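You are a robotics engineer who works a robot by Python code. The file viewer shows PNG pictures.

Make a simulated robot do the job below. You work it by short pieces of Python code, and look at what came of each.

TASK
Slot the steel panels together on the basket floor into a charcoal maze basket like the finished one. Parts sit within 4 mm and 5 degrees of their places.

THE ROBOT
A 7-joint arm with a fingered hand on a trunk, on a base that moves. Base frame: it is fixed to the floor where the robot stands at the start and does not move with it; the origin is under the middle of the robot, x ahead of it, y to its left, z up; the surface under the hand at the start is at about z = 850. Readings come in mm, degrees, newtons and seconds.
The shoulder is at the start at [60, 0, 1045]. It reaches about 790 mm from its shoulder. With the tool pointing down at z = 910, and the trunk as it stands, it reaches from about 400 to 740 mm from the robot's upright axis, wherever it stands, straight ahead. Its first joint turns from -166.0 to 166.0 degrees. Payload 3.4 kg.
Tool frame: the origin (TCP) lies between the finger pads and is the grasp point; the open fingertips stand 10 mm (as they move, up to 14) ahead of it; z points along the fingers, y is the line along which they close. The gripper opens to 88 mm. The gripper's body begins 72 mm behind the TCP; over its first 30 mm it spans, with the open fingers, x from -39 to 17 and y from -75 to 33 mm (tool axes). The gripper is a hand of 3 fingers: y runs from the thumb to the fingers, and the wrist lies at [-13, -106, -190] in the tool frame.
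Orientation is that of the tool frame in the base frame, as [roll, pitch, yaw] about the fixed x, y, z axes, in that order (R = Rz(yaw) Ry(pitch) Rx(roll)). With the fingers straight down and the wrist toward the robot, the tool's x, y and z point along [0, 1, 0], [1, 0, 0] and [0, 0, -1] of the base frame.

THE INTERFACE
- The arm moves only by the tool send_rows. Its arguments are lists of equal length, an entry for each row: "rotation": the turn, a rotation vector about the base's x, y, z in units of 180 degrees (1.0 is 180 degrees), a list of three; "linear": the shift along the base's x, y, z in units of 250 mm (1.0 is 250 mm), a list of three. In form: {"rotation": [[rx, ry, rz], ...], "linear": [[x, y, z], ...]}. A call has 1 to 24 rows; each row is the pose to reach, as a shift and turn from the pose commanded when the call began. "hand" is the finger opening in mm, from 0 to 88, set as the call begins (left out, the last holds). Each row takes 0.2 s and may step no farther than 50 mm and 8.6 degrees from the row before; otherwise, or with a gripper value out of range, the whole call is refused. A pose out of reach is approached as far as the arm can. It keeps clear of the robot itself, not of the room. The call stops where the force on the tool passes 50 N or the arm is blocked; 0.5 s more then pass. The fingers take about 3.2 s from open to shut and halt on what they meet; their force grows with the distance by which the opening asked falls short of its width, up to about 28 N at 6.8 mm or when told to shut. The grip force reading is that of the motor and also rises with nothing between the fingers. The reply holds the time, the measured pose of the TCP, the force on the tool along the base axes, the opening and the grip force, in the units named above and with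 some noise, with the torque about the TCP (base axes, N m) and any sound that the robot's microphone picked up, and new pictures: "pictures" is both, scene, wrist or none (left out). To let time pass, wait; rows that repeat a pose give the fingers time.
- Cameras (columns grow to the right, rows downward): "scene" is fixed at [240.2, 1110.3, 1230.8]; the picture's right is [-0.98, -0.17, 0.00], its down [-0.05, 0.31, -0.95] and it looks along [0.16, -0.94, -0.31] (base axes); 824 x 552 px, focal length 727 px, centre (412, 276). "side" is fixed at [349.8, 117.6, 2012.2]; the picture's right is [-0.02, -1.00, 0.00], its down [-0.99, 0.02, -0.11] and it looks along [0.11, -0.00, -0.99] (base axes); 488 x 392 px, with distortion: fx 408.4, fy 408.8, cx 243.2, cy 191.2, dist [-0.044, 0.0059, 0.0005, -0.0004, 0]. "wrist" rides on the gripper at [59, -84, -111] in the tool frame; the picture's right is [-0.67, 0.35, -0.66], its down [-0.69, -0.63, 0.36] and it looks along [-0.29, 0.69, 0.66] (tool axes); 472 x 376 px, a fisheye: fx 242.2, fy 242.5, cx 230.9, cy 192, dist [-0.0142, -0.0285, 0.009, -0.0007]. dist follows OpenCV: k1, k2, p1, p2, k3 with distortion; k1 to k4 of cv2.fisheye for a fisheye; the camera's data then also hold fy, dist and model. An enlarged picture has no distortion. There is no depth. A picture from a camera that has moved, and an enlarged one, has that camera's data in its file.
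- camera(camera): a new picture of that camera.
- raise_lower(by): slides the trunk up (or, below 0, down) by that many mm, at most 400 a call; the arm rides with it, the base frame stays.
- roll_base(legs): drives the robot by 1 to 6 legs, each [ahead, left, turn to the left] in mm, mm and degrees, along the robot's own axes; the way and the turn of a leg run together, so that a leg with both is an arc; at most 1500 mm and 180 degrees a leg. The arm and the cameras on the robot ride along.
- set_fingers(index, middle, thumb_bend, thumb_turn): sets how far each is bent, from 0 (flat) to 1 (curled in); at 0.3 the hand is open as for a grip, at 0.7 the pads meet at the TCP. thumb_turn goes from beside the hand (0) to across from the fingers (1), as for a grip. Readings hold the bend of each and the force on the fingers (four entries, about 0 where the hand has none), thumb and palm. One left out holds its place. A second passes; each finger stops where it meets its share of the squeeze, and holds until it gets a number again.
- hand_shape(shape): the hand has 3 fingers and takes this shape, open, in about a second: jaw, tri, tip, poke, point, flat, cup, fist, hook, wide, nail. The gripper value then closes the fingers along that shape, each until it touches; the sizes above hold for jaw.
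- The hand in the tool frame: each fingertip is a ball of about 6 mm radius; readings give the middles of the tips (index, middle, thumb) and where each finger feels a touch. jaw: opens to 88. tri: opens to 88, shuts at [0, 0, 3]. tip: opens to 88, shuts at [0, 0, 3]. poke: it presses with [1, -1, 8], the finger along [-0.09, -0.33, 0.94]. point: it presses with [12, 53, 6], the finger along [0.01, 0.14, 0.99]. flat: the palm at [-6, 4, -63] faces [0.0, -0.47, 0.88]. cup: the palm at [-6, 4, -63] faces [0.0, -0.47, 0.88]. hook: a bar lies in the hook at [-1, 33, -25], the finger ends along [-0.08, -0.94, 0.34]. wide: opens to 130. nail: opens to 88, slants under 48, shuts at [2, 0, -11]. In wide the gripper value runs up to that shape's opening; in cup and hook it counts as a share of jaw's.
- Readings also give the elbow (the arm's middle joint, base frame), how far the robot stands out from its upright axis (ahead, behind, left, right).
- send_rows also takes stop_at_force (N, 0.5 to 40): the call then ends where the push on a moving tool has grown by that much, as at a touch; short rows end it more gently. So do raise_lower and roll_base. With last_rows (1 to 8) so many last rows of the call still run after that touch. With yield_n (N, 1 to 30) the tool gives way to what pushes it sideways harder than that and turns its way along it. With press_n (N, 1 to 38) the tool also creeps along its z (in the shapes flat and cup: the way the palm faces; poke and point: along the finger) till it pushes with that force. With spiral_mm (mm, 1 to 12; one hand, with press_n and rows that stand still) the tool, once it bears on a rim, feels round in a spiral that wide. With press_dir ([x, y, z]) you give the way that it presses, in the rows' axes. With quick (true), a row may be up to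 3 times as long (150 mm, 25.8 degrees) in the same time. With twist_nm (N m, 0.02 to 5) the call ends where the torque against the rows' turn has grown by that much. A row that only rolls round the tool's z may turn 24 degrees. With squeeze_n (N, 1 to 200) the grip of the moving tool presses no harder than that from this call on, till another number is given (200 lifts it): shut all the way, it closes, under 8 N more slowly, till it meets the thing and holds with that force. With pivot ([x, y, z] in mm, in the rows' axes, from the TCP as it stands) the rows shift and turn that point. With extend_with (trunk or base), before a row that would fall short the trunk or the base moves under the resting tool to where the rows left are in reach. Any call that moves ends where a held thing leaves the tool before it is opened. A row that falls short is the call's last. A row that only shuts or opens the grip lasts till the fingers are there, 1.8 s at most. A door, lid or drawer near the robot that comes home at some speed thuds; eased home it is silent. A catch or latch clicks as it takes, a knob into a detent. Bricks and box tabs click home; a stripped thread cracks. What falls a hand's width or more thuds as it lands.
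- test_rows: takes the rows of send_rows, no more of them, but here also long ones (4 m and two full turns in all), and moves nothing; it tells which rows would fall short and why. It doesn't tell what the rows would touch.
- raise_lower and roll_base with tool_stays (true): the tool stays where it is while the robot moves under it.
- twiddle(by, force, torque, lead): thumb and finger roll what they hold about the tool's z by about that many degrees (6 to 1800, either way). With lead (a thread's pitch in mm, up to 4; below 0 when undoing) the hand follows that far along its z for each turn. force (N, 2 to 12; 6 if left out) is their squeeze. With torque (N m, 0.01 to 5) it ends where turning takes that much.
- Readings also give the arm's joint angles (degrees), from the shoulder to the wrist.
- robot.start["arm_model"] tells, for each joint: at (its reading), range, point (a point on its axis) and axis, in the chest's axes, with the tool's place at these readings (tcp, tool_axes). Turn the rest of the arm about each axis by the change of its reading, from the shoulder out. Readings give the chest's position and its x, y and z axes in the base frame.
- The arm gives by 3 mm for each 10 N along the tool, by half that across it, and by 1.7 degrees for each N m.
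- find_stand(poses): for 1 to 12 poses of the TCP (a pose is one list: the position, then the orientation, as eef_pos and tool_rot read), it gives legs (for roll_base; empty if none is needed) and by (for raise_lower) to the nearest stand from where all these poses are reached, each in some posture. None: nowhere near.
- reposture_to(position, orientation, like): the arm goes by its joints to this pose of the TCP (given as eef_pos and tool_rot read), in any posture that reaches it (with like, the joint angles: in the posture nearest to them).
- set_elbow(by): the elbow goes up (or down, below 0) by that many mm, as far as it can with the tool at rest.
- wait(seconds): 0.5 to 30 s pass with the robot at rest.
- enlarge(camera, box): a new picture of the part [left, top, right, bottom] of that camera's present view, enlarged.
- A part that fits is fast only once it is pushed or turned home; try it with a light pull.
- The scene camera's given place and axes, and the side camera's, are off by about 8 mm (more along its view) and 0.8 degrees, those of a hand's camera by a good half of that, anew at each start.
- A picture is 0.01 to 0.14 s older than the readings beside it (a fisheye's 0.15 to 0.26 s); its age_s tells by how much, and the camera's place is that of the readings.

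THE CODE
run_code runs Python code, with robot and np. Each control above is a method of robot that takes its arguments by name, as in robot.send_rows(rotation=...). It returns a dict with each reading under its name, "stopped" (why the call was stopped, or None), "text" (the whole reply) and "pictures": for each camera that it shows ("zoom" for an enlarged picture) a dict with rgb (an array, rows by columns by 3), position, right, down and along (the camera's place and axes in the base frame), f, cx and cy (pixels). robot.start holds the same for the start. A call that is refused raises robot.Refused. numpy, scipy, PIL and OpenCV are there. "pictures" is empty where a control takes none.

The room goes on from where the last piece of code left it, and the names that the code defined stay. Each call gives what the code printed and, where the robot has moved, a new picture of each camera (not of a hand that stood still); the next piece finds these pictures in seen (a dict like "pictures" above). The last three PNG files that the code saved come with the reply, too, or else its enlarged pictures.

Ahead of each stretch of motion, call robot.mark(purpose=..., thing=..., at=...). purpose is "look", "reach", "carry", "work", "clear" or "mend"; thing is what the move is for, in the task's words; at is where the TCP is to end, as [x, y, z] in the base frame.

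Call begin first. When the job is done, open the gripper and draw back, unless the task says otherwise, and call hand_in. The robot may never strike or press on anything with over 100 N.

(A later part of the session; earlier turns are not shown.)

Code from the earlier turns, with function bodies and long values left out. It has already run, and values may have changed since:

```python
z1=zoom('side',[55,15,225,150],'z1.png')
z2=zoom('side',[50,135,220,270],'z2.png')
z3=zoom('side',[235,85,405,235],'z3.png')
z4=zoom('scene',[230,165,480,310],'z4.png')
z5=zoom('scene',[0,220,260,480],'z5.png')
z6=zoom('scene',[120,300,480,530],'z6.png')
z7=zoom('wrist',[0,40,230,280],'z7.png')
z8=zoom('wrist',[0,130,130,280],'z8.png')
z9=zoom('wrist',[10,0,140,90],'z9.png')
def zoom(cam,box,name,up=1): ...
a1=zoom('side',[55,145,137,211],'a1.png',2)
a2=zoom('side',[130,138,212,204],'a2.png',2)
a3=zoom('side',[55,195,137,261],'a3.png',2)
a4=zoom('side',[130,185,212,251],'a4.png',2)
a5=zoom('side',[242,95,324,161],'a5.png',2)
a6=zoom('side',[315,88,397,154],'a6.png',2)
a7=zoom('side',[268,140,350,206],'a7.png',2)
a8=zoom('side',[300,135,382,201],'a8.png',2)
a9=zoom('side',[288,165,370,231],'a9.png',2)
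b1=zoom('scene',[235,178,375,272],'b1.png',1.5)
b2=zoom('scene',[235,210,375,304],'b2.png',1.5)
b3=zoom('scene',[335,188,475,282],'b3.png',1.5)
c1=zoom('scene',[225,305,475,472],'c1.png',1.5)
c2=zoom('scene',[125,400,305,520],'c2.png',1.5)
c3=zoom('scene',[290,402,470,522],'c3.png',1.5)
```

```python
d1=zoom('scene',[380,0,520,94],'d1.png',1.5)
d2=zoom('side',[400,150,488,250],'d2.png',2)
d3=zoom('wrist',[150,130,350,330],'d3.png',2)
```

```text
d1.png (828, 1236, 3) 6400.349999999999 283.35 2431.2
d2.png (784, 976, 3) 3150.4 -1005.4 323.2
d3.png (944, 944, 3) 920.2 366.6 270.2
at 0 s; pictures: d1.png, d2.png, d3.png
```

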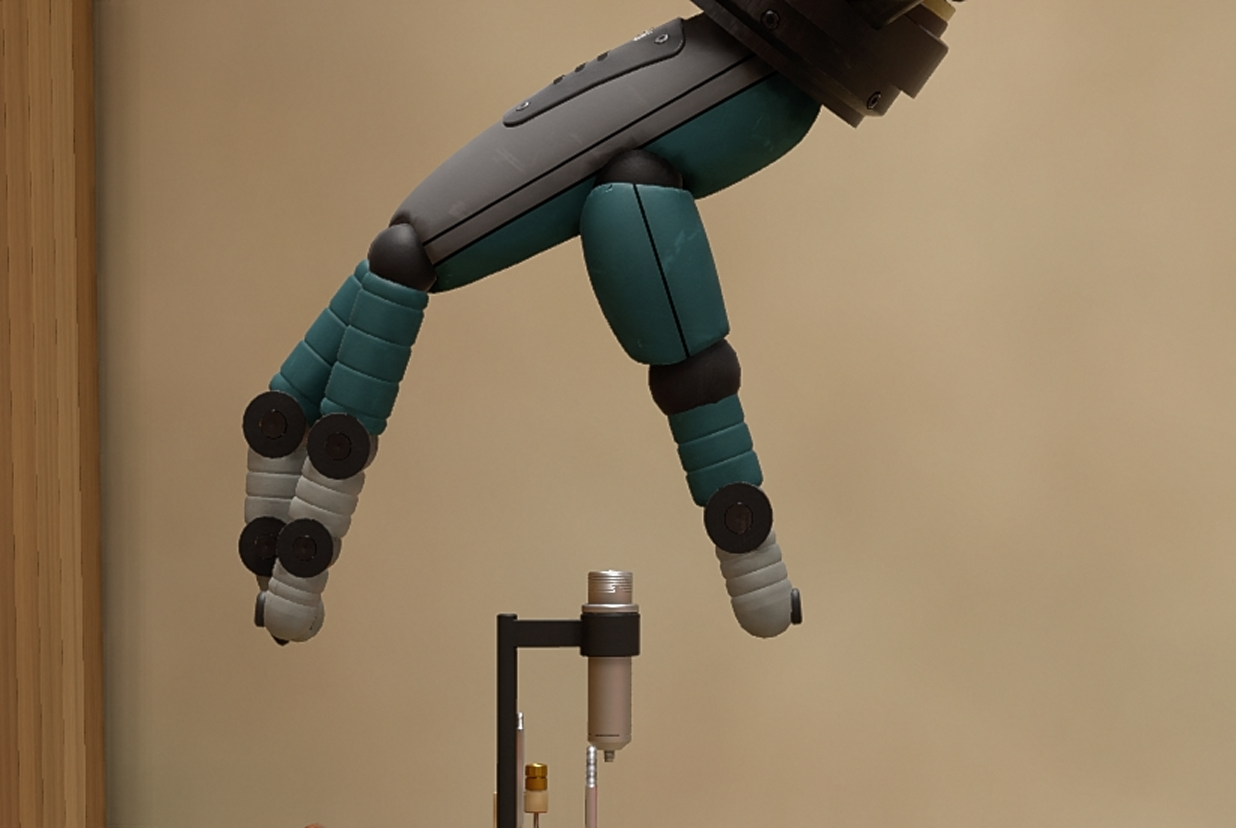

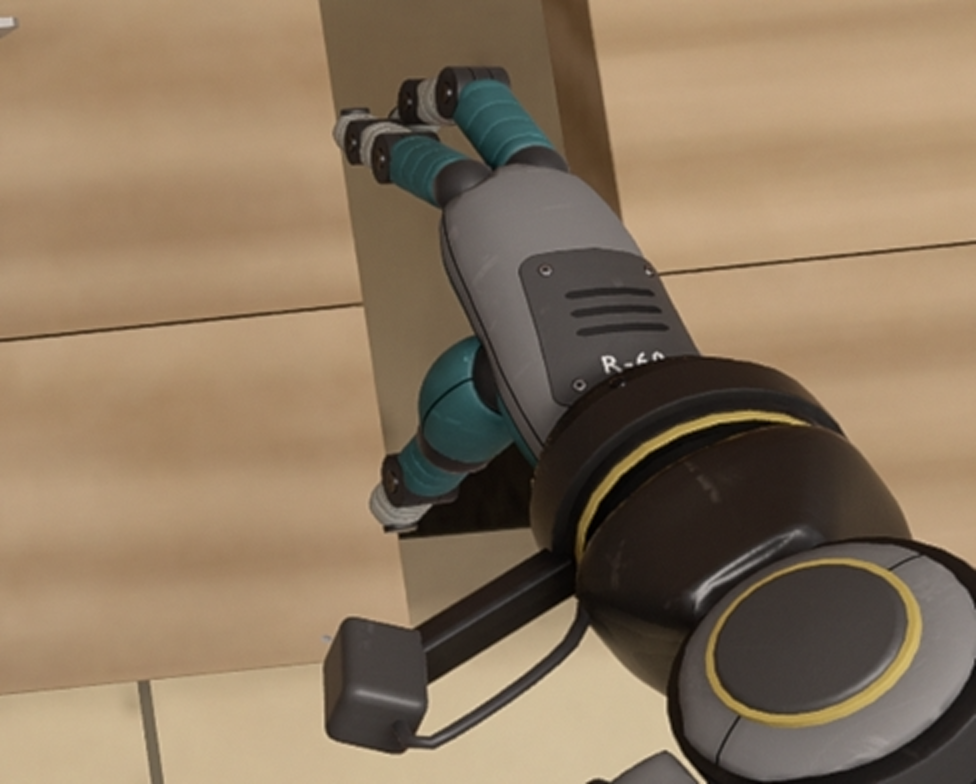

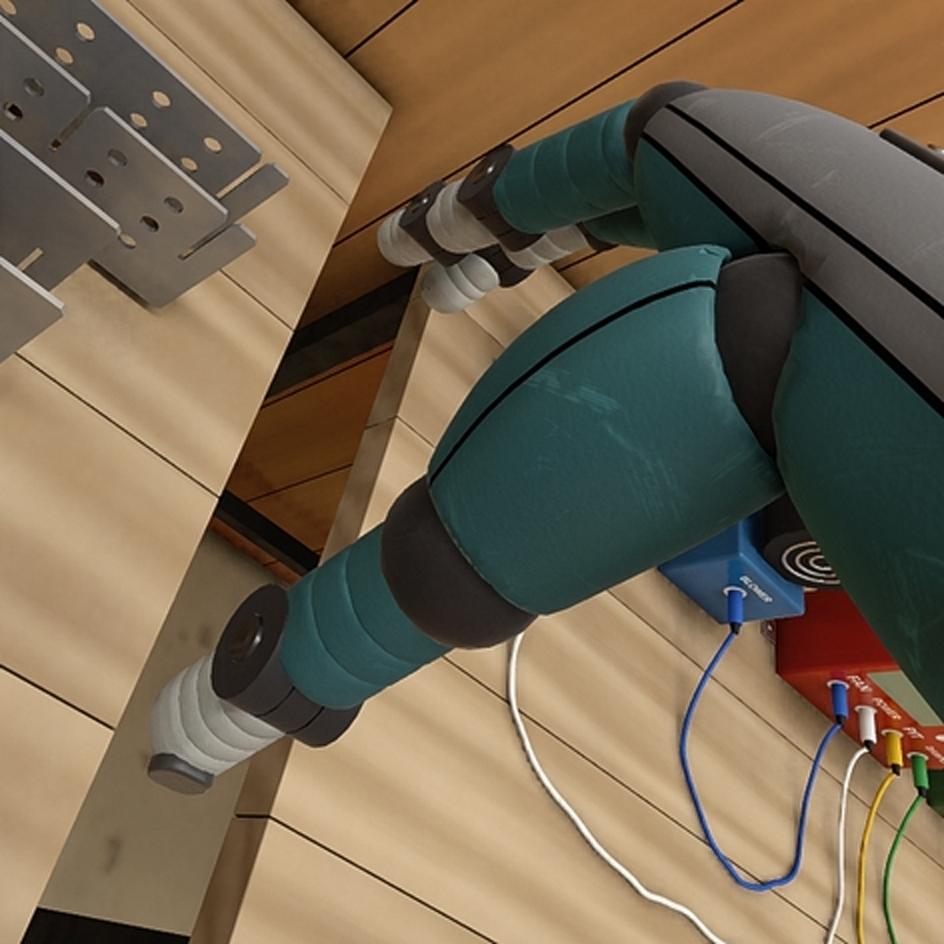

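```python
from scipy.spatial.transform import Rotation as Rot
from scipy.optimize import least_squares
np.set_printoptions(precision=2,suppress=True,linewidth=160)
def camR(p):
    M=np.array([p['right'],p['down'],p['along']],float).T
    U,S,Vt=np.linalg.svd(M); return U@Vt
def ray0(p,uv):
    d=camR(p)@np.array([(uv[0]-p['cx'])/p['f'],(uv[1]-p['cy'])/p['f'],1]); return np.array(p['position'],float),d/np.linalg.norm(d)
def tri0(obs,ray=ray0):
    A=np.zeros((3,3));b=np.zeros(3);rs=[ray(p,uv) for p,uv in obs]
    for o,d in rs:
        M=np.eye(3)-np.outer(d,d);A+=M;b+=M@o
    X=np.linalg.solve(A,b)
    return X,[round(float(np.linalg.norm(np.cross(X-o,d))),2) for o,d in rs]
pts={
'floor far-left':[(a1,(61,171)),(c2,(36,661))],
'floor far-right':[(a2,(809,89)),(c1,(196,85))],
'floor near-left':[(a3,(118,694)),(c3,(1135,750))],
'floor near-right':[(a4,(907,652)),(c1,(1183,108))],
'L1 top left':[(a5,(98,164)),(b1,(114,443))],
'L1 top right':[(a6,(877,90)),(b1,(603,50))],
'L2 top left':[(a5,(120,380)),(b1,(397,447))],
'L2 top right':[(a6,(908,303)),(b1,(818,52))],
'E1 top left':[(a5,(411,572)),(b1,(752,369))],
'E1 top right':[(a6,(674,545)),(b1,(990,104))],
'E2 top left':[(a7,(127,260)),(b3,(145,285))],
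'E2 top right':[(a8,(885,207)),(b3,(337,18))],
'B1 top left':[(a9,(119,166)),(b3,(451,232))],
'B1 top right':[(a9,(858,92)),(b3,(543,60))],
'B2 top left':[(a9,(145,391)),(b3,(718,235))],
'B2 top right':[(a9,(887,316)),(b3,(779,62))],
'B3 top left':[(a9,(171,618)),(b3,(988,238))],
'B3 top right':[(a9,(918,542)),(b3,(1018,64))],
'thumb':[(d1,(762,608)),(d2,(396,505))],
'index':[(d1,(293,612)),(d2,(357,133))],
}
for k,o in pts.items(): print(k,*tri0(o))
def toolR(r): return Rot.from_euler('xyz',r['tool_rot'],degrees=True).as_matrix()
S=robot.start
print([np.array(S['eef_pos'])+toolR(S)@np.array(t) for t in S['fingertips']])
```

```text
floor far-left [569.96 638.06 864.22] [6.05, 6.05]
floor far-right [602.93 241.22 862.1 ] [6.61, 6.61]
floor near-left [299.18 616.46 867.33] [7.6, 7.6]
floor near-right [332.77 220.24 864.87] [6.51, 6.51]
L1 top left [680.62  91.73 951.98] [6.32, 6.32]
L1 top right [ 714.73 -284.97  946.97] [6.04, 6.04]
L2 top left [630.46  87.85 952.33] [6.3, 6.3]
L2 top right [ 664.51 -289.1   947.2 ] [5.82, 5.82]
E1 top left [585.73  23.78 952.2 ] [5.97, 5.97]
E1 top right [ 608.71 -232.3   948.36] [5.68, 5.68]
E2 top left [535.63  19.77 952.42] [5.94, 5.94]
E2 top right [ 558.35 -236.2   948.73] [5.66, 5.66]
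B1 top left [489.53 -29.53 952.28] [5.88, 5.88]
B1 top right [ 504.18 -194.7   949.86] [5.55, 5.55]
B2 top left [439.5  -33.51 952.63] [5.7, 5.7]
B2 top right [ 454.12 -198.52  950.27] [5.34, 5.34]
B3 top left [389.44 -37.45 953.01] [5.65, 5.65]
B3 top right [ 403.99 -202.75  950.63] [5.29, 5.29]
thumb [ 383.3  -256.56 1172.93] [3.32, 3.32]
index [ 482.35 -253.17 1171.97] [4.81, 4.81]
[array([ 485.81, -239.49, 1181.77]), array([ 487.09, -252.99, 1181.48]), array([ 387.2 , -244.21, 1182.63])]
at 0 s; pictures: none, as the robot has not moved
```

```python
w1=zoom('wrist',[30,45,130,145],'w1.png',2)
w2=zoom('wrist',[110,125,215,230],'w2.png',2)
w3=zoom('wrist',[0,150,125,275],'w3.png',2)
```

```text
w1.png (944, 944, 3) 915.2 1356.2 1063.2
w2.png (944, 944, 3) 1884.4 1067.8 603.2
w3.png (944, 944, 3) 794.0 1317.4 346.6
at 0 s; pictures: w1.png, w2.png, w3.png
```

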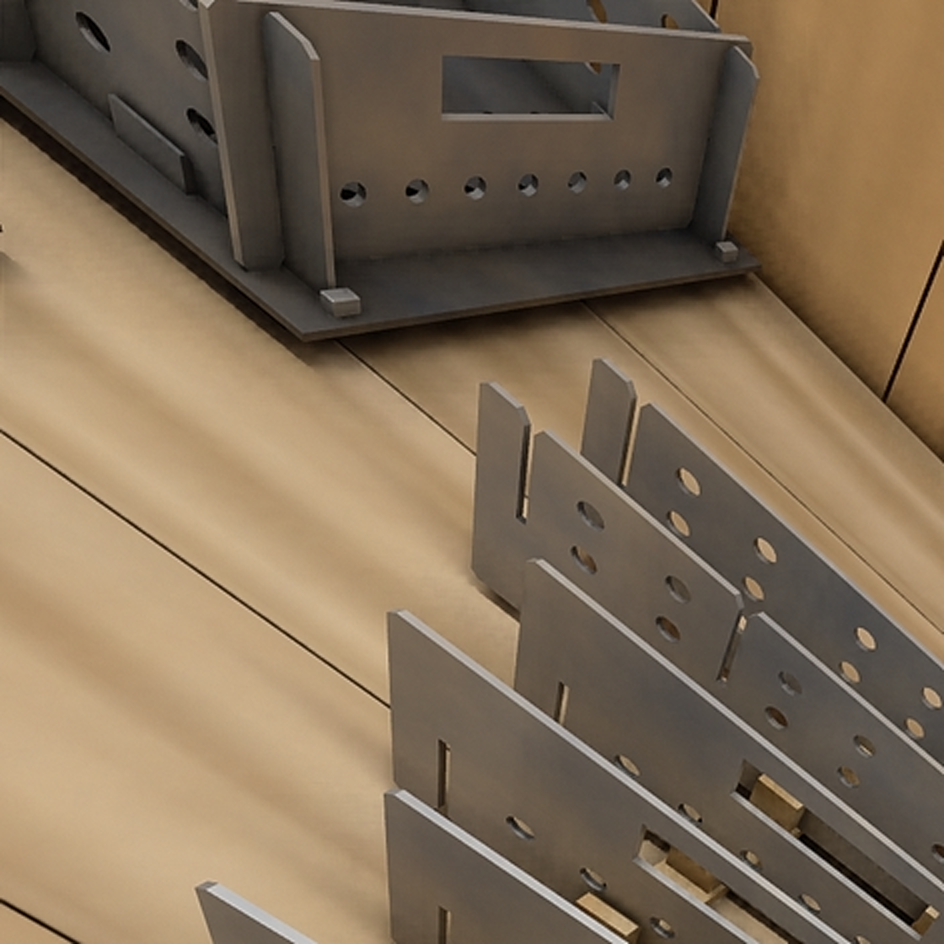

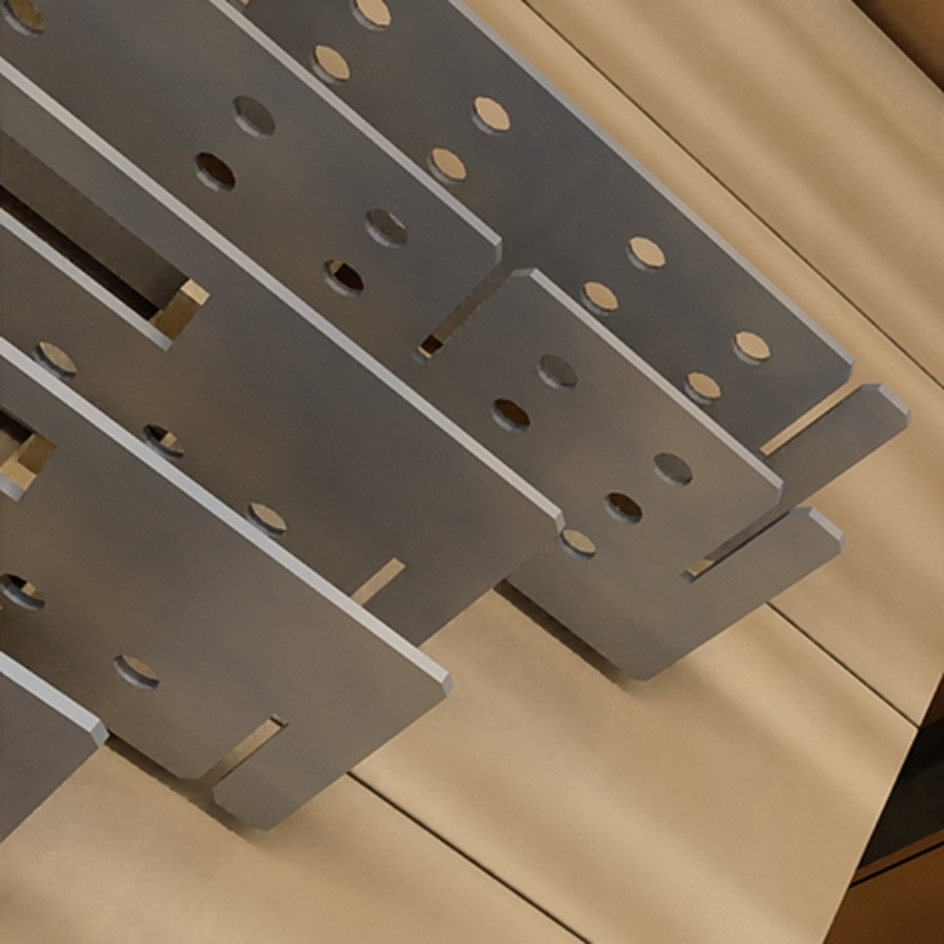

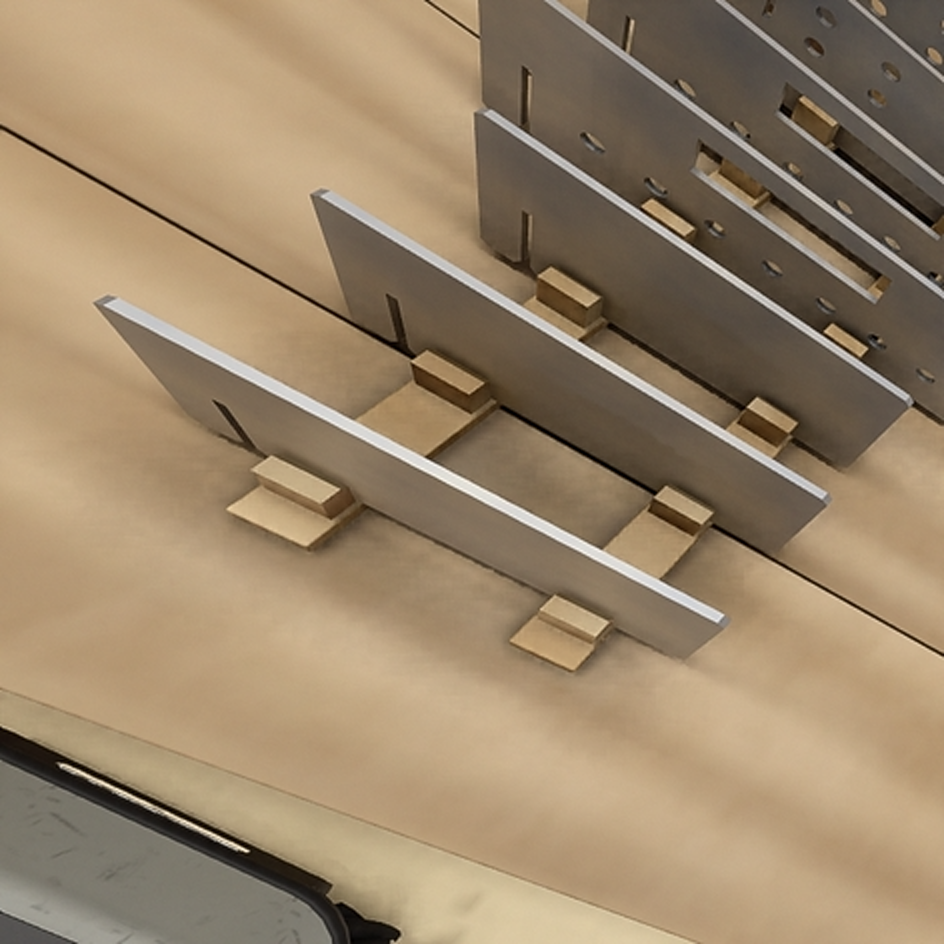

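```python
lib=r'''
import numpy as np, cv2
from PIL import Image
from scipy.spatial.transform import Rotation as Rot
from scipy.optimize import least_squares
from scipy.ndimage import map_coordinates, gaussian_filter
P={};PRI={}
def addp(n,v,s,mean=None):
    v=np.atleast_1d(np.array(v,float));P[n]=v.copy();PRI[n]=(v.copy() if mean is None else np.array(mean,float),np.ones(len(v))*np.array(s,float))
def rv(d):
    return cv2.Rodrigues(np.radians(np.array(d,float)))[0]
def Rz(a):
    a=np.radians(a);c,s=np.cos(a),np.sin(a);return np.array([[c,-s,0],[s,c,0],[0,0,1.]])
def camR(p):
    if '_R' not in p:
        M=np.array([p['right'],p['down'],p['along']],float).T
        U,S,Vt=np.linalg.svd(M); p['_R']=U@Vt
    return p['_R']
def campose(p):
    R=camR(p);o=np.array(p['position'],float);c=P['cam_'+p['cam']]
    o=o+R@c[:3];R=R@rv(c[3:])
    if p.get('shot'):
        s=P[p['shot']];o=o+s[:3];R=rv(s[3:])@R
    return o,R
def proj(p,X):
    o,R=campose(p);Y=(np.atleast_2d(X)-o)@R
    return np.c_[Y[:,0]/Y[:,2]*p['f']+p['cx'],Y[:,1]/Y[:,2]*p['f']+p['cy']]
def ray(p,uv):
    o,R=campose(p);d=R@np.array([(uv[0]-p['cx'])/p['f'],(uv[1]-p['cy'])/p['f'],1]);return o,d/np.linalg.norm(d)
def opose(n):
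    q=P['pose_'+n];return q[:3],Rz(q[3])@rv([q[4],q[5],0])
def world(n,X):
    if n is None: return np.atleast_2d(X)
    o,R=opose(n);return np.atleast_2d(X)@R.T+o
def local(n,X):
    o,R=opose(n);return (np.atleast_2d(X)-o)@R
def onplane(p,uv,n,ax,val):
    o,d=ray(p,uv)
    if n is not None:
        oo,R=opose(n);o=(o-oo)@R;d=d@R
    return o+d*(val-o[ax])/d[ax]
def g(n): return P[n][0]
def solve(resf,free,loss='soft_l1',nfev=30,cov=False):
    sizes=[len(P[n]) for n in free];x0=np.concatenate([P[n] for n in free])
    def setx(x):
        i=0
        for n,k in zip(free,sizes): P[n]=x[i:i+k].copy();i+=k
    def f(x):
        setx(x)
        r=resf()
        if loss!='linear': r=np.sign(r)*np.sqrt(2*np.log1p(r*r/2))
        return np.concatenate([r]+[(P[n]-PRI[n][0])/PRI[n][1] for n in free])
    def jac(x):
        r0=f(x);J=np.zeros((len(r0),len(x)))
        for i in range(len(x)):
            y=x.copy();y[i]+=1e-4;J[:,i]=(f(y)-r0)/1e-4
        return J
    s=least_squares(f,x0,jac=jac,x_scale='jac',max_nfev=nfev,ftol=1e-6)
    setx(s.x)
    C=np.linalg.inv(s.jac.T@s.jac);sd=np.sqrt(np.diag(C));out={};i=0
    for n,k in zip(free,sizes): out[n]=sd[i:i+k];i+=k
    return out
'''
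exec(lib)
for c in ('scene','side'): addp('cam_'+c,np.zeros(6),[6,6,10,.6,.6,.6])
addp('cam_wrist',np.zeros(6),[3.5,3.5,5,.4,.4,.4])
addp('shot0',np.zeros(6),[.3,.3,.3,.08,.08,.08])
for p in (a1,a2,a3,a4,a5,a6,a7,a8,a9,d2,z1,z2,z3): p['cam']='side'
for p in (b1,b2,b3,c1,c2,c3,d1,z4,z5,z6): p['cam']='scene'
for p in (w1,w2,w3,d3,z7,z8,z9): p['cam']='wrist';p['shot']='shot0'
addp('pose_F',[451,429,866,4.8,0,0],[50,50,50,5,.02,.02])
for i,n in enumerate(['L1','L2','E1','E2','B1','B2','B3']):
    addp('pose_'+n,[697-50*i,-97-4*i,952,5,0,0],[50,50,50,5,.03,1])
for n,v in dict(FU=272,FV=398,LL=384,LE=263,LB=171,H=90).items(): addp(n,v,20)
addp('cc',3,.01)
PO=[] # image, object, local fn, uv, sigma px
def top(n,sg): return lambda: [0,sg*(g('L'+n[0])/2-g('cc')),0]
wr={'L1 top left':(w1,(603,360)),'L2 top left':(w1,(491,383)),'E1 top left':(w1,(538,560)),'E2 top left':(w1,(402,612)),'B1 top left':(w3,(489,112)),'B2 top left':(w3,(325,193)),'B3 top left':(w3,(110,300)),
'L1 top right':(w2,(908,410)),'L2 top right':(w2,(840,535)),'E1 top right':(w2,(561,518)),'E2 top right':(w2,(446,679)),'B1 top right':(w2,(97,725)),'B2 top right':(w3,(826,496)),'B3 top right':(w3,(723,618))}
for k,o in pts.items():
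    if k[0] in 'LEB':
        for p,uv in o+[wr[k]]: PO.append((p,k[:2],top(k[:2],1 if 'left' in k else -1),uv,1.5))
    elif k.startswith('floor'):
        su=1 if 'far' in k else -1; sv=1 if 'left' in k else -1
        for p,uv in o: PO.append((p,'F',(lambda su=su,sv=sv:[su*g('FU')/2,sv*g('FV')/2,0]),uv,1.5))
PO.append((z9,'F',lambda:[g('FU')/2,-g('FV')/2,0],(181,337),2))
tips0=[np.array(S['eef_pos'])+toolR(S)@np.array(t) for t in S['fingertips']]
TIP=[]
for p,i,uv,s in [(d1,2,(762,608),3),(d1,0,(293,612),3),(d2,2,(395,505),4),(d2,0,(357,133),4),(d3,0,(407,237),4),(d3,1,(448,286),4),(d3,2,(194,747),5)]:
    TIP.append((p,None,(lambda i=i:tips0[i]),uv,s))
def pres(L): return np.concatenate([(proj(p,world(n,fn()))[0]-uv)/s for p,n,fn,uv,s in L])
names=['L1','L2','E1','E2','B1','B2','B3']
def res(): return np.concatenate([pres(PO+TIP),[(P['pose_'+n][2]-P['pose_L1'][2])/.1 for n in names]])
sd=solve(res,list(P),loss='linear')
for n in P: print(n,P[n],sd[n])
print(pres(PO).reshape(-1,2).T);print(pres(TIP).reshape(-1,2).T)
```

```text
cam_scene [-3.68  6.38  1.8   0.69 -0.39  0.38] [4.13 1.83 5.48 0.03 0.16 0.06]
cam_side [ 0.48  0.1   4.66 -0.14 -0.4  -0.49] [2.32 2.39 3.43 0.12 0.1  0.17]
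cam_wrist [-0.47  0.89 -3.38 -0.04  0.46  0.07] [0.61 0.71 0.85 0.16 0.13 0.15]
shot0 [-0.01  0.    0.   -0.01 -0.01 -0.01] [0.3  0.3  0.3  0.08 0.08 0.08]
pose_F [451.49 435.65 871.94   5.22  -0.    -0.  ] [2.08 2.85 1.47 0.17 0.02 0.02]
pose_L1 [697.18 -81.38 962.26   5.34  -0.01   0.  ] [1.32 1.13 1.06 0.18 0.03 1.  ]
pose_L2 [647.9  -85.9  962.26   5.35  -0.01   0.  ] [1.13 1.03 1.06 0.18 0.03 1.  ]
pose_E1 [598.65 -90.86 962.26   5.32   0.01  -0.  ] [0.96 0.92 1.06 0.18 0.03 1.  ]
pose_E2 [549.33 -95.37 962.24   5.31   0.    -0.  ] [0.8  0.84 1.06 0.18 0.03 1.  ]
pose_B1 [ 500.13 -100.06  962.27    5.37    0.     -0.  ] [0.67 0.77 1.06 0.2  0.03 1.  ]
pose_B2 [ 450.78 -104.54  962.27    5.4     0.     -0.  ] [0.59 0.75 1.06 0.2  0.03 1.  ]
pose_B3 [ 401.46 -109.14  962.29    5.42    0.     -0.  ] [0.57 0.74 1.06 0.19 0.03 1.  ]
FU [267.61] [1.16]
FV [396.2] [1.73]
LL [376.38] [1.54]
LE [257.97] [1.06]
LB [168.57] [0.7]
H [90.] [20.]
cc [3.] [0.01]
[[ 0.17  0.05 -0.14 -0.26 -0.3  -0.    0.13  0.55 -0.07 -0.    0.84 -0.27 -0.04  0.33  0.11 -0.2   0.34 -0.9   0.17  0.88  0.19  0.44  0.71  0.68  0.71 -0.81
  -0.11 -0.03 -0.59  0.68  0.02  0.17 -0.01 -0.5  -0.95  0.31 -0.42 -0.11 -0.41 -0.05  0.12  0.33 -0.03 -0.52 -0.27 -0.38  0.38 -0.4  -0.65 -1.    0.61]
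 [ 0.08  0.19  0.17 -0.23 -0.19 -0.24 -0.27  0.35  0.51 -0.03 -0.92 -0.06  0.39  0.43  0.5  -0.27 -0.37  0.03  0.17  0.36 -0.24  0.54  0.34 -0.12 -0.35 -1.58
  -0.25  0.12 -0.43  0.1  -0.44 -0.15 -0.03  0.24  0.07 -0.33 -0.27  0.7  -0.    0.22  0.5  -0.23 -0.21  0.03  0.09  0.09  1.46 -0.02 -0.26  0.41 -0.15]]
[[ 2.42 -0.92  0.58  0.23 -0.42  0.22  0.31]
 [-0.38  0.47  0.54  0.38  1.5  -0.3  -2.68]]
at 0 s; pictures: none, as the robot has not moved
```

```python
for n,v in dict(FU=270,FV=400,LL=380,LE=260,LB=170).items(): addp(n,v,.2)
sd=solve(res,list(P))
for n in P: print(n,P[n],sd[n])
print(pres(TIP).reshape(-1,2).T)
print('holes')
for p,uv in [(a1,(288,355)),(a1,(435,341)),(a1,(640,321)),(a1,(788,306)),(a2,(101,367)),(a2,(251,353)),(a2,(458,332)),(a2,(607,317)),(a3,(326,457)),(a4,(665,457)),(a1,(294,469))]: print(onplane(p,uv,'F',2,0))
print('clip base')
for p,uv in [(c3,(924,458)),(c3,(955,459)),(c3,(983,460)),(c3,(1014,461)),(c2,(362,403)),(c2,(393,404)),(c2,(418,405)),(c2,(448,406)),(c2,(514,313)),(c3,(103,229)),(c3,(274,235)),(c1,(486,441)),(c1,(596,444)),(c1,(559,277)),(c1,(658,280))]: print(onplane(p,uv,'F',2,0))
v=onplane(c3,(924,458),'F',2,0)[1]
print('clip top')
for uv in [(924,349),(940,349),(955,371),(984,372),(999,351),(1015,352)]: print(onplane(c3,uv,'F',1,v))
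print('stop')
for p,uv in [(c3,(891,715)),(c3,(991,718)),(c1,(1075,116)),(c1,(1119,117)),(c1,(249,97)),(c1,(291,97))]: print(onplane(p,uv,'F',2,0))
print(onplane(c3,(940,660),'F',1,197))
print('panel')
for p,n,uv in [(b2,'L1',(160,698)),(b2,'L1',(167,706)),(b2,'L1',(171,414)),(b2,'L1',(120,183)),(w2,'L2',(681,577)),(w2,'L2',(690,584)),(w2,'L2',(415,354)),(w2,'L2',(424,362)),(w2,'L2',(493,243)),(w2,'L2',(528,275)),(w2,'L2',(774,487)),(w2,'L2',(808,513)),(w2,'E2',(276,715)),(w2,'E2',(288,724)),(w2,'E2',(183,778)),(w2,'E2',(203,777)),(w2,'E2',(213,788)),(w2,'E2',(215,803)),(w2,'E2',(250,828)),(w2,'E2',(267,829)),(w3,'B3',(213,400)),(w3,'B3',(225,404)),(w2,'E1',(167,350)),(w2,'E1',(209,295))]: print(n,onplane(p,uv,n,0,-2))
print(onplane(b3,(979,257),'B3',1,85),onplane(b3,(996,257),'B3',1,85))
```

```text
cam_scene [-2.03  9.83 -9.85  0.69 -0.46  0.35] [4.25 0.84 0.98 0.03 0.17 0.07]
cam_side [-1.95  0.97 -2.98 -0.12 -0.42 -0.57] [1.54 2.45 0.82 0.12 0.08 0.18]
cam_wrist [-0.52  1.94 -4.8   0.08  0.49  0.09] [0.64 0.86 0.75 0.16 0.14 0.15]
shot0 [-0.02 -0.    0.   -0.01 -0.02 -0.01] [0.3  0.3  0.3  0.08 0.08 0.08]
pose_F [450.57 441.41 869.09   5.31  -0.    -0.  ] [2.16 0.78 0.63 0.18 0.02 0.02]
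pose_L1 [699.3  -80.04 960.2    5.43  -0.     0.  ] [0.74 1.   0.46 0.18 0.03 1.  ]
pose_L2 [649.57 -84.69 960.19   5.43  -0.     0.  ] [0.71 0.89 0.47 0.18 0.03 1.  ]
pose_E1 [599.89 -89.63 960.21   5.41   0.01  -0.  ] [0.69 0.78 0.47 0.19 0.03 1.  ]
pose_E2 [550.07 -94.37 960.18   5.38   0.    -0.  ] [0.67 0.69 0.46 0.19 0.03 1.  ]
pose_B1 [500.39 -99.16 960.2    5.44   0.    -0.  ] [0.66 0.61 0.46 0.2  0.03 1.  ]
pose_B2 [ 450.63 -103.76  960.21    5.47    0.     -0.  ] [0.65 0.6  0.46 0.2  0.03 1.  ]
pose_B3 [ 400.85 -108.52  960.22    5.5     0.     -0.  ] [0.65 0.62 0.46 0.2  0.03 1.  ]
FU [270.02] [0.17]
FV [399.96] [0.19]
LL [379.94] [0.18]
LE [260.07] [0.17]
LB [170.] [0.16]
H [90.] [20.]
cc [3.] [0.01]
[[ 1.57 -0.36 -0.01 -0.13 -0.56  0.    0.68]
 [-0.35  0.44  0.    0.68  0.76 -1.09 -4.89]]
holes
[ 84.21 147.15   0.  ]
[ 84.12 111.28   0.  ]
[84.1  61.24  0.  ]
[84.22 25.08  0.  ]
[ 84.17 -24.63   0.  ]
[ 84.01 -60.82   0.  ]
[  84.18 -110.81    0.  ]
[  84.28 -146.8     0.  ]
[-83.82 147.23   0.  ]
[ -83.85 -146.84    0.  ]
[ 56.14 147.23   0.  ]
clip base
[-106.19  140.69    0.  ]
[-110.17  140.63    0.  ]
[-113.76  140.6     0.  ]
[-117.74  140.53    0.  ]
[118.22 140.88   0.  ]
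[114.02 140.82   0.  ]
[110.62 140.81   0.  ]
[106.56 140.75   0.  ]
[106.38 117.31   0.  ]
[12.18 91.7   0.  ]
[-12.    91.58   0.  ]
[12.14  5.34  0.  ]
[-11.94   5.06   0.  ]
[ 12.09 -80.72   0.  ]
[-11.88 -80.63   0.  ]
clip top
[-106.24  140.69   15.9 ]
[-108.28  140.69   15.99]
[-110.19  140.69   12.89]
[-113.89  140.69   12.91]
[-115.8   140.69   16.04]
[-117.83  140.69   15.99]
stop
[-106.14  195.41    0.  ]
[-117.93  195.11    0.  ]
[-106.27 -192.61    0.  ]
[-117.98 -192.66    0.  ]
[ 117.86 -191.68    0.  ]
[ 106.44 -192.43    0.  ]
[-112.06  197.      8.93]
panel
L1 [ -2.   190.99 -96.84]
L1 [ -2.   187.42 -99.55]
L1 [ -2.   172.32 -49.84]
L1 [ -2.   190.71  -2.96]
L2 [  -2.   -170.84  -50.46]
L2 [  -2.   -173.83  -50.36]
L2 [ -2.   -84.78 -48.46]
L2 [ -2.   -87.58 -48.67]
L2 [ -2.   -80.41   0.54]
L2 [ -2.   -90.68   0.01]
L2 [  -2.   -166.02   -0.42]
L2 [  -2.   -176.48    0.43]
E2 [  -2.   -110.17  -48.84]
E2 [  -2.   -113.3   -49.01]
E2 [  -2.   -107.31  -98.11]
E2 [  -2.   -110.12  -92.01]
E2 [  -2.   -113.52  -93.72]
E2 [  -2.   -116.51  -99.45]
E2 [  -2.   -126.32  -99.93]
E2 [  -2.   -128.99  -95.41]
B3 [ -2.    67.33 -46.44]
B3 [ -2.    63.68 -43.46]
E1 [ -2.   -44.83 -38.98]
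E1 [ -2.   -44.82 -13.95]
[ 1.48 85.   -2.87] [-1.66 85.   -2.84]
at 0 s; pictures: none, as the robot has not moved
```

```python
for p,n,uv in [(b2,'L1',(196,216)),(b2,'L1',(206,344)),(b2,'L1',(216,472)),(b2,'L1',(252,168)),(b2,'L1',(324,105)),(b2,'L1',(373,63)),(b2,'L1',(196,186)),(b2,'L1',(198,246)),(w2,'L2',(672,468)),(w2,'L2',(623,507)),(w2,'L2',(557,372)),(w2,'L2',(386,228)),(w2,'E2',(136,671)),(b2,'E1',(824,395)),(b2,'E1',(905,281)),(b2,'L1',(154,137)),(b2,'L1',(155,167)),(b2,'E1',(792,330)),(b2,'E1',(857,190)),(b3,'B1',(474,470))]: print(n,onplane(p,uv,n,0,-1.5))
print(onplane(c3,(100,154),'F',1,91.8),onplane(c3,(705,478),'F',2,0),onplane(c3,(789,478),'F',2,0))
lib2=r'''
from matplotlib.path import Path as MPath
'''
try: exec(lib2); print('mpl')
except Exception as e: print(e)
```

```text
L1 [ -1.5  147.53 -19.9 ]
L1 [ -1.5  147.3  -43.87]
L1 [ -1.5  147.06 -68.15]
L1 [ -1.5  111.37 -19.97]
L1 [ -1.5   61.53 -19.84]
L1 [ -1.5   25.32 -19.91]
L1 [ -1.5  146.2  -14.67]
L1 [ -1.5  147.68 -25.44]
L2 [  -1.5  -146.8   -19.96]
L2 [  -1.5  -146.82  -43.87]
L2 [  -1.5  -111.04  -20.07]
L2 [ -1.5  -61.15 -19.9 ]
E2 [ -1.5  -83.46 -69.66]
E1 [ -1.5   83.71 -70.12]
E1 [ -1.5   -1.05 -70.23]
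L1 [ -1.5  168.31  -0.25]
L1 [ -1.5  169.04  -5.49]
E1 [ -1.5  109.89 -50.08]
E1 [ -1.5   43.84 -39.91]
B1 [ -1.5   64.64 -50.35]
[11.94 91.8  11.82] [-78.67 147.34   0.  ] [-89.35 146.54   0.  ]
No module named 'matplotlib'
at 0 s; pictures: none, as the robot has not moved
```

```python
lib2=r'''
T=1.5
def outline(n):
    c=3.;w=1.8;a=g('sa');b=g('sb');H=100.
    k=n[0]
    Lh={'L':190.,'E':130.,'B':85.}[k]
    up={'L1':[-172,0,172],'L2':[-172,-86,86,172]}.get(n[:2],[]);dn={'E':[112,-112],'B':[67]}.get(k,[])
    o=[(-Lh,-c),(-Lh+c,0)]
    for s in up: o+=[(s-w-a,0),(s-w,-b),(s-w,-50),(s+w,-50),(s+w,-b),(s+w+a,0)]
    o+=[(Lh-c,0),(Lh,-c),(Lh,-H+c),(Lh-c,-H)]
    for s in dn: o+=[(s+w+a,-H),(s+w,-H+b),(s+w,-50),(s-w,-50),(s-w,-H+b),(s-w-a,-H)]
    o+=[(-Lh+c,-H),(-Lh,-H+c)]
    return np.array(o,float)
HV=[-147,-111,-61,-25,25,61,111,147]
def samples(n,step=4.):
    # points, tangents, normal A (main face), normal B (side face), flag outer
    out=[]
    def seg(a,b,nA,nB,outer,st=step):
        a=np.array(a,float);b=np.array(b,float);L=np.linalg.norm(b-a);k=max(1,int(round(L/st)))
        for i in range(k): out.append(np.r_[a+(b-a)*(i+.5)/k,(b-a)/L,nA,nB,outer])
    if n=='F':
        cs=[(135,200),(135,-200),(-135,-200),(-135,200)]
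        for i in range(4): seg((*cs[i],0),(*cs[(i+1)%4],0),(0,0,1),(0,0,1),0,8)
        for u in range(-84,85,28):
            for v in HV:
                for t in np.radians(np.arange(0,360,45)+7.5): out.append(np.r_[u+5.35*np.cos(t),v+5.35*np.sin(t),0,-np.sin(t),np.cos(t),0,0,0,1,0,0,1,0])
    else:
        o=outline(n);Lh=o[:,0].max()
        for sg in (-1,1):
            for i in range(len(o)):
                a,b=o[i],o[(i+1)%len(o)];d=(b-a)/np.linalg.norm(b-a)
                outer=(a[1]==b[1] and a[1] in(0,-100)) or abs(a[0])==Lh or abs(b[0])==Lh
                seg((sg*T,*a),(sg*T,*b),(sg,0,0),(0,-d[1],d[0]),outer)
            hs=[(s,h) for s in HV for h in(-20,-44,-68)] if n[0]=='L' else [(s,-70) for s in range(-84,85,28)] if n[0]=='E' else []
            for s,h in hs:
                for t in np.radians(np.arange(0,360,60)+7.5): out.append(np.r_[sg*T,s+5.35*np.cos(t),h+5.35*np.sin(t),0,-np.sin(t),np.cos(t),sg,0,0,sg,0,0,0])
            if n[0]=='E':
                cs=[(45,-14),(-45,-14),(-45,-40),(45,-40)]
                for i in range(4): seg((sg*T,*cs[i]),(sg*T,*cs[(i+1)%4]),(sg,0,0),(sg,0,0),0)
    return np.array(out)
def hidden(o,X,occ):
    h=np.zeros(len(X),bool)
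    for m in occ:
        if isinstance(m,str):
            a=local(m,o)[0];b=local(m,X);Lh={'L':190.,'E':130.,'B':85.}[m[0]]
            lo=np.array([-T-1,-Lh-1,-101]);hi=np.array([T+1,Lh+1,1.])
            d=b-a;d[np.abs(d)<1e-9]=1e-9;t1=(lo-a)/d;t2=(hi-a)/d
            tn=np.minimum(t1,t2).max(1);tf=np.maximum(t1,t2).min(1)
            h|=(tn<tf)&(tn<1)&(tf>0)
        else:
            c,r=m;d=X-o;t=np.clip((d@(c-o))/(d*d).sum(1),0,1)
            h|=np.linalg.norm(o+d*t[:,None]-c,axis=1)<r
    return h
def vis(p,n,occ,step=4.):
    s=samples(n,step);o,R=campose(p);ol=local(n,o)[0];v=ol-s[:,:3];v/=np.linalg.norm(v,axis=1)[:,None]
    ok=((v*s[:,6:9]).sum(1)>np.where(s[:,12]>0,0,.12))|((s[:,12]>0)&((v*s[:,9:12]).sum(1)>0))
    X=world(n,s[:,:3]);ok&=((X-o)@R[:,2]>5)
    ok&=~hidden(o,X,[m for m in occ if not(isinstance(m,str) and m==n)])
    uv=proj(p,X);H,W=p['rgb'].shape[:2]
    ok&=(uv[:,0]>8)&(uv[:,0]<W-8)&(uv[:,1]>8)&(uv[:,1]<H-8)
    return s[ok]
def match(p,n,occ,r=5,thr=1.5,step=4.):
    s=vis(p,n,occ,step)
    if len(s)==0: return None
    if '_g' not in p: p['_g']=[gaussian_filter(p['rgb'][...,c].astype(np.float32),1.0) for c in range(3)]
    uv=proj(p,world(n,s[:,:3]));t=proj(p,world(n,s[:,:3]+.1*s[:,3:6]))-uv;t/=np.linalg.norm(t,axis=1)[:,None];nn=np.c_[-t[:,1],t[:,0]]
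    k=np.arange(-r-1,r+1.01,.5);pr=0
    for j in(-2,0,2):
        q=uv[:,None]+j*t[:,None]+nn[:,None]*k[None,:,None]-.5
        pr=pr+np.stack([map_coordinates(im,[q[...,1],q[...,0]],order=1,mode='nearest') for im in p['_g']],-1)/3
    G=np.linalg.norm(pr[:,2:]-pr[:,:-2],axis=2)/1.73;k=k[1:-1]
    pk=(G[:,1:-1]>=G[:,:-2])&(G[:,1:-1]>G[:,2:])&(G[:,1:-1]>thr)
    sc=np.where(pk,np.sqrt(G[:,1:-1])*np.exp(-(k[1:-1]/r)**2),0);i=sc.argmax(1)+1;ok=sc.max(1)>0;a=np.arange(len(s))
    den=G[a,i-1]-2*G[a,i]+G[a,i+1];den[np.abs(den)<1e-6]=-1
    off=k[i]+.5*.5*(G[a,i-1]-G[a,i+1])/den
    if ok.sum()==0: return None
    return (p,n,s[ok,:3],(uv+nn*off[:,None])[ok],nn[ok])
def eres(M,sig=.7): return np.concatenate([((proj(p,world(n,X))-uv)*nn).sum(1)/sig for p,n,X,uv,nn in M])
def overlay(p,objs,name,occ=None,extra=None):
    im=p['rgb'].copy()
    for n in objs:
        s=vis(p,n,[m for m in objs if m!='F'] if occ is None else occ,2.5)
        if len(s):
            for u in proj(p,world(n,s[:,:3]))-.5: cv2.circle(im,(int(u[0]*16),int(u[1]*16)),16,(255,40,40) if n!='F' else (40,255,40),-1,cv2.LINE_AA,4)
    if extra is not None:
        for u in proj(p,extra)-.5: cv2.circle(im,(int(u[0]*16),int(u[1]*16)),40,(0,255,255),-1,cv2.LINE_AA,4)
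    Image.fromarray(im).save(name)
'''
exec(lib2)
addp('sa',3,.01);addp('sb',5,.01)
for n,v in dict(FU=270,FV=400,LL=380,LE=260,LB=170).items(): addp(n,v,.001)
for n in names: PRI['pose_'+n][1][5]=.3
IM0=[a1,a2,a3,a4,a5,a6,a7,a8,a9,b1,b2,b3,c1,c2,c3,w1,w2,w3,z9]
free0=['cam_scene','cam_side','cam_wrist','shot0','pose_F']+['pose_'+n for n in names]
import time;t0=time.time()
for r in (4,3):
    M0=[m for m in (match(p,n,names,r) for p in IM0 for n in names+['F']) if m]
    sd=solve(lambda:np.r_[eres(M0),pres(TIP),[(P['pose_'+n][2]-P['pose_L1'][2])/.1 for n in names]],free0,nfev=10)
    e=eres(M0,1);print(len(e),np.median(np.abs(e)),time.time()-t0)
for n in free0: print(n,P[n],sd[n])
print(pres(TIP).reshape(-1,2).T)
overlay(w2,names,'o1.png');overlay(b2,names,'o2.png');overlay(a5,names,'o3.png')
```

```text
11751 0.2710533766732518 4.107245206832886
11662 0.26831417194647134 7.040537595748901
cam_scene [-21.06  10.33  -8.85   0.74   0.34   0.74] [1.85 0.48 0.71 0.01 0.07 0.03]
cam_side [-5.07  0.47 -3.02  0.06 -0.24  0.33] [0.69 0.89 0.49 0.02 0.01 0.07]
cam_wrist [-2.    1.48 -6.68 -0.38  1.04  0.62] [0.58 0.71 0.81 0.09 0.08 0.09]
shot0 [-0.04  0.03 -0.    0.03  0.09 -0.03] [0.3  0.3  0.3  0.08 0.08 0.08]
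pose_F [459.63 440.99 869.29   4.42  -0.03  -0.1 ] [1.13 0.65 0.48 0.07 0.01 0.01]
pose_L1 [700.12 -84.31 960.96   4.54  -0.03  -0.01] [0.78 0.72 0.47 0.07 0.01 0.02]
pose_L2 [650.24 -88.27 960.9    4.53  -0.03  -0.05] [0.78 0.69 0.46 0.07 0.01 0.02]
pose_E1 [600.4  -92.2  960.79   4.53  -0.02  -0.07] [0.78 0.67 0.46 0.07 0.01 0.02]
pose_E2 [550.54 -96.15 960.73   4.53  -0.02  -0.09] [0.78 0.66 0.46 0.07 0.01 0.02]
pose_B1 [ 500.67 -100.07  960.76    4.53   -0.02   -0.18] [0.78 0.65 0.46 0.07 0.02 0.02]
pose_B2 [ 450.81 -104.02  960.79    4.51   -0.04   -0.1 ] [0.78 0.65 0.46 0.07 0.02 0.02]
pose_B3 [ 400.99 -107.97  960.94    4.53   -0.01   -0.19] [0.78 0.65 0.47 0.07 0.03 0.02]
[[-1.83 -3.93  0.68 -1.04 -0.78 -0.29  2.92]
 [-0.28  0.97 -2.61 -1.64 -0.86 -2.93 -7.33]]
at 0 s; pictures: o1.png, o2.png, o3.png
```

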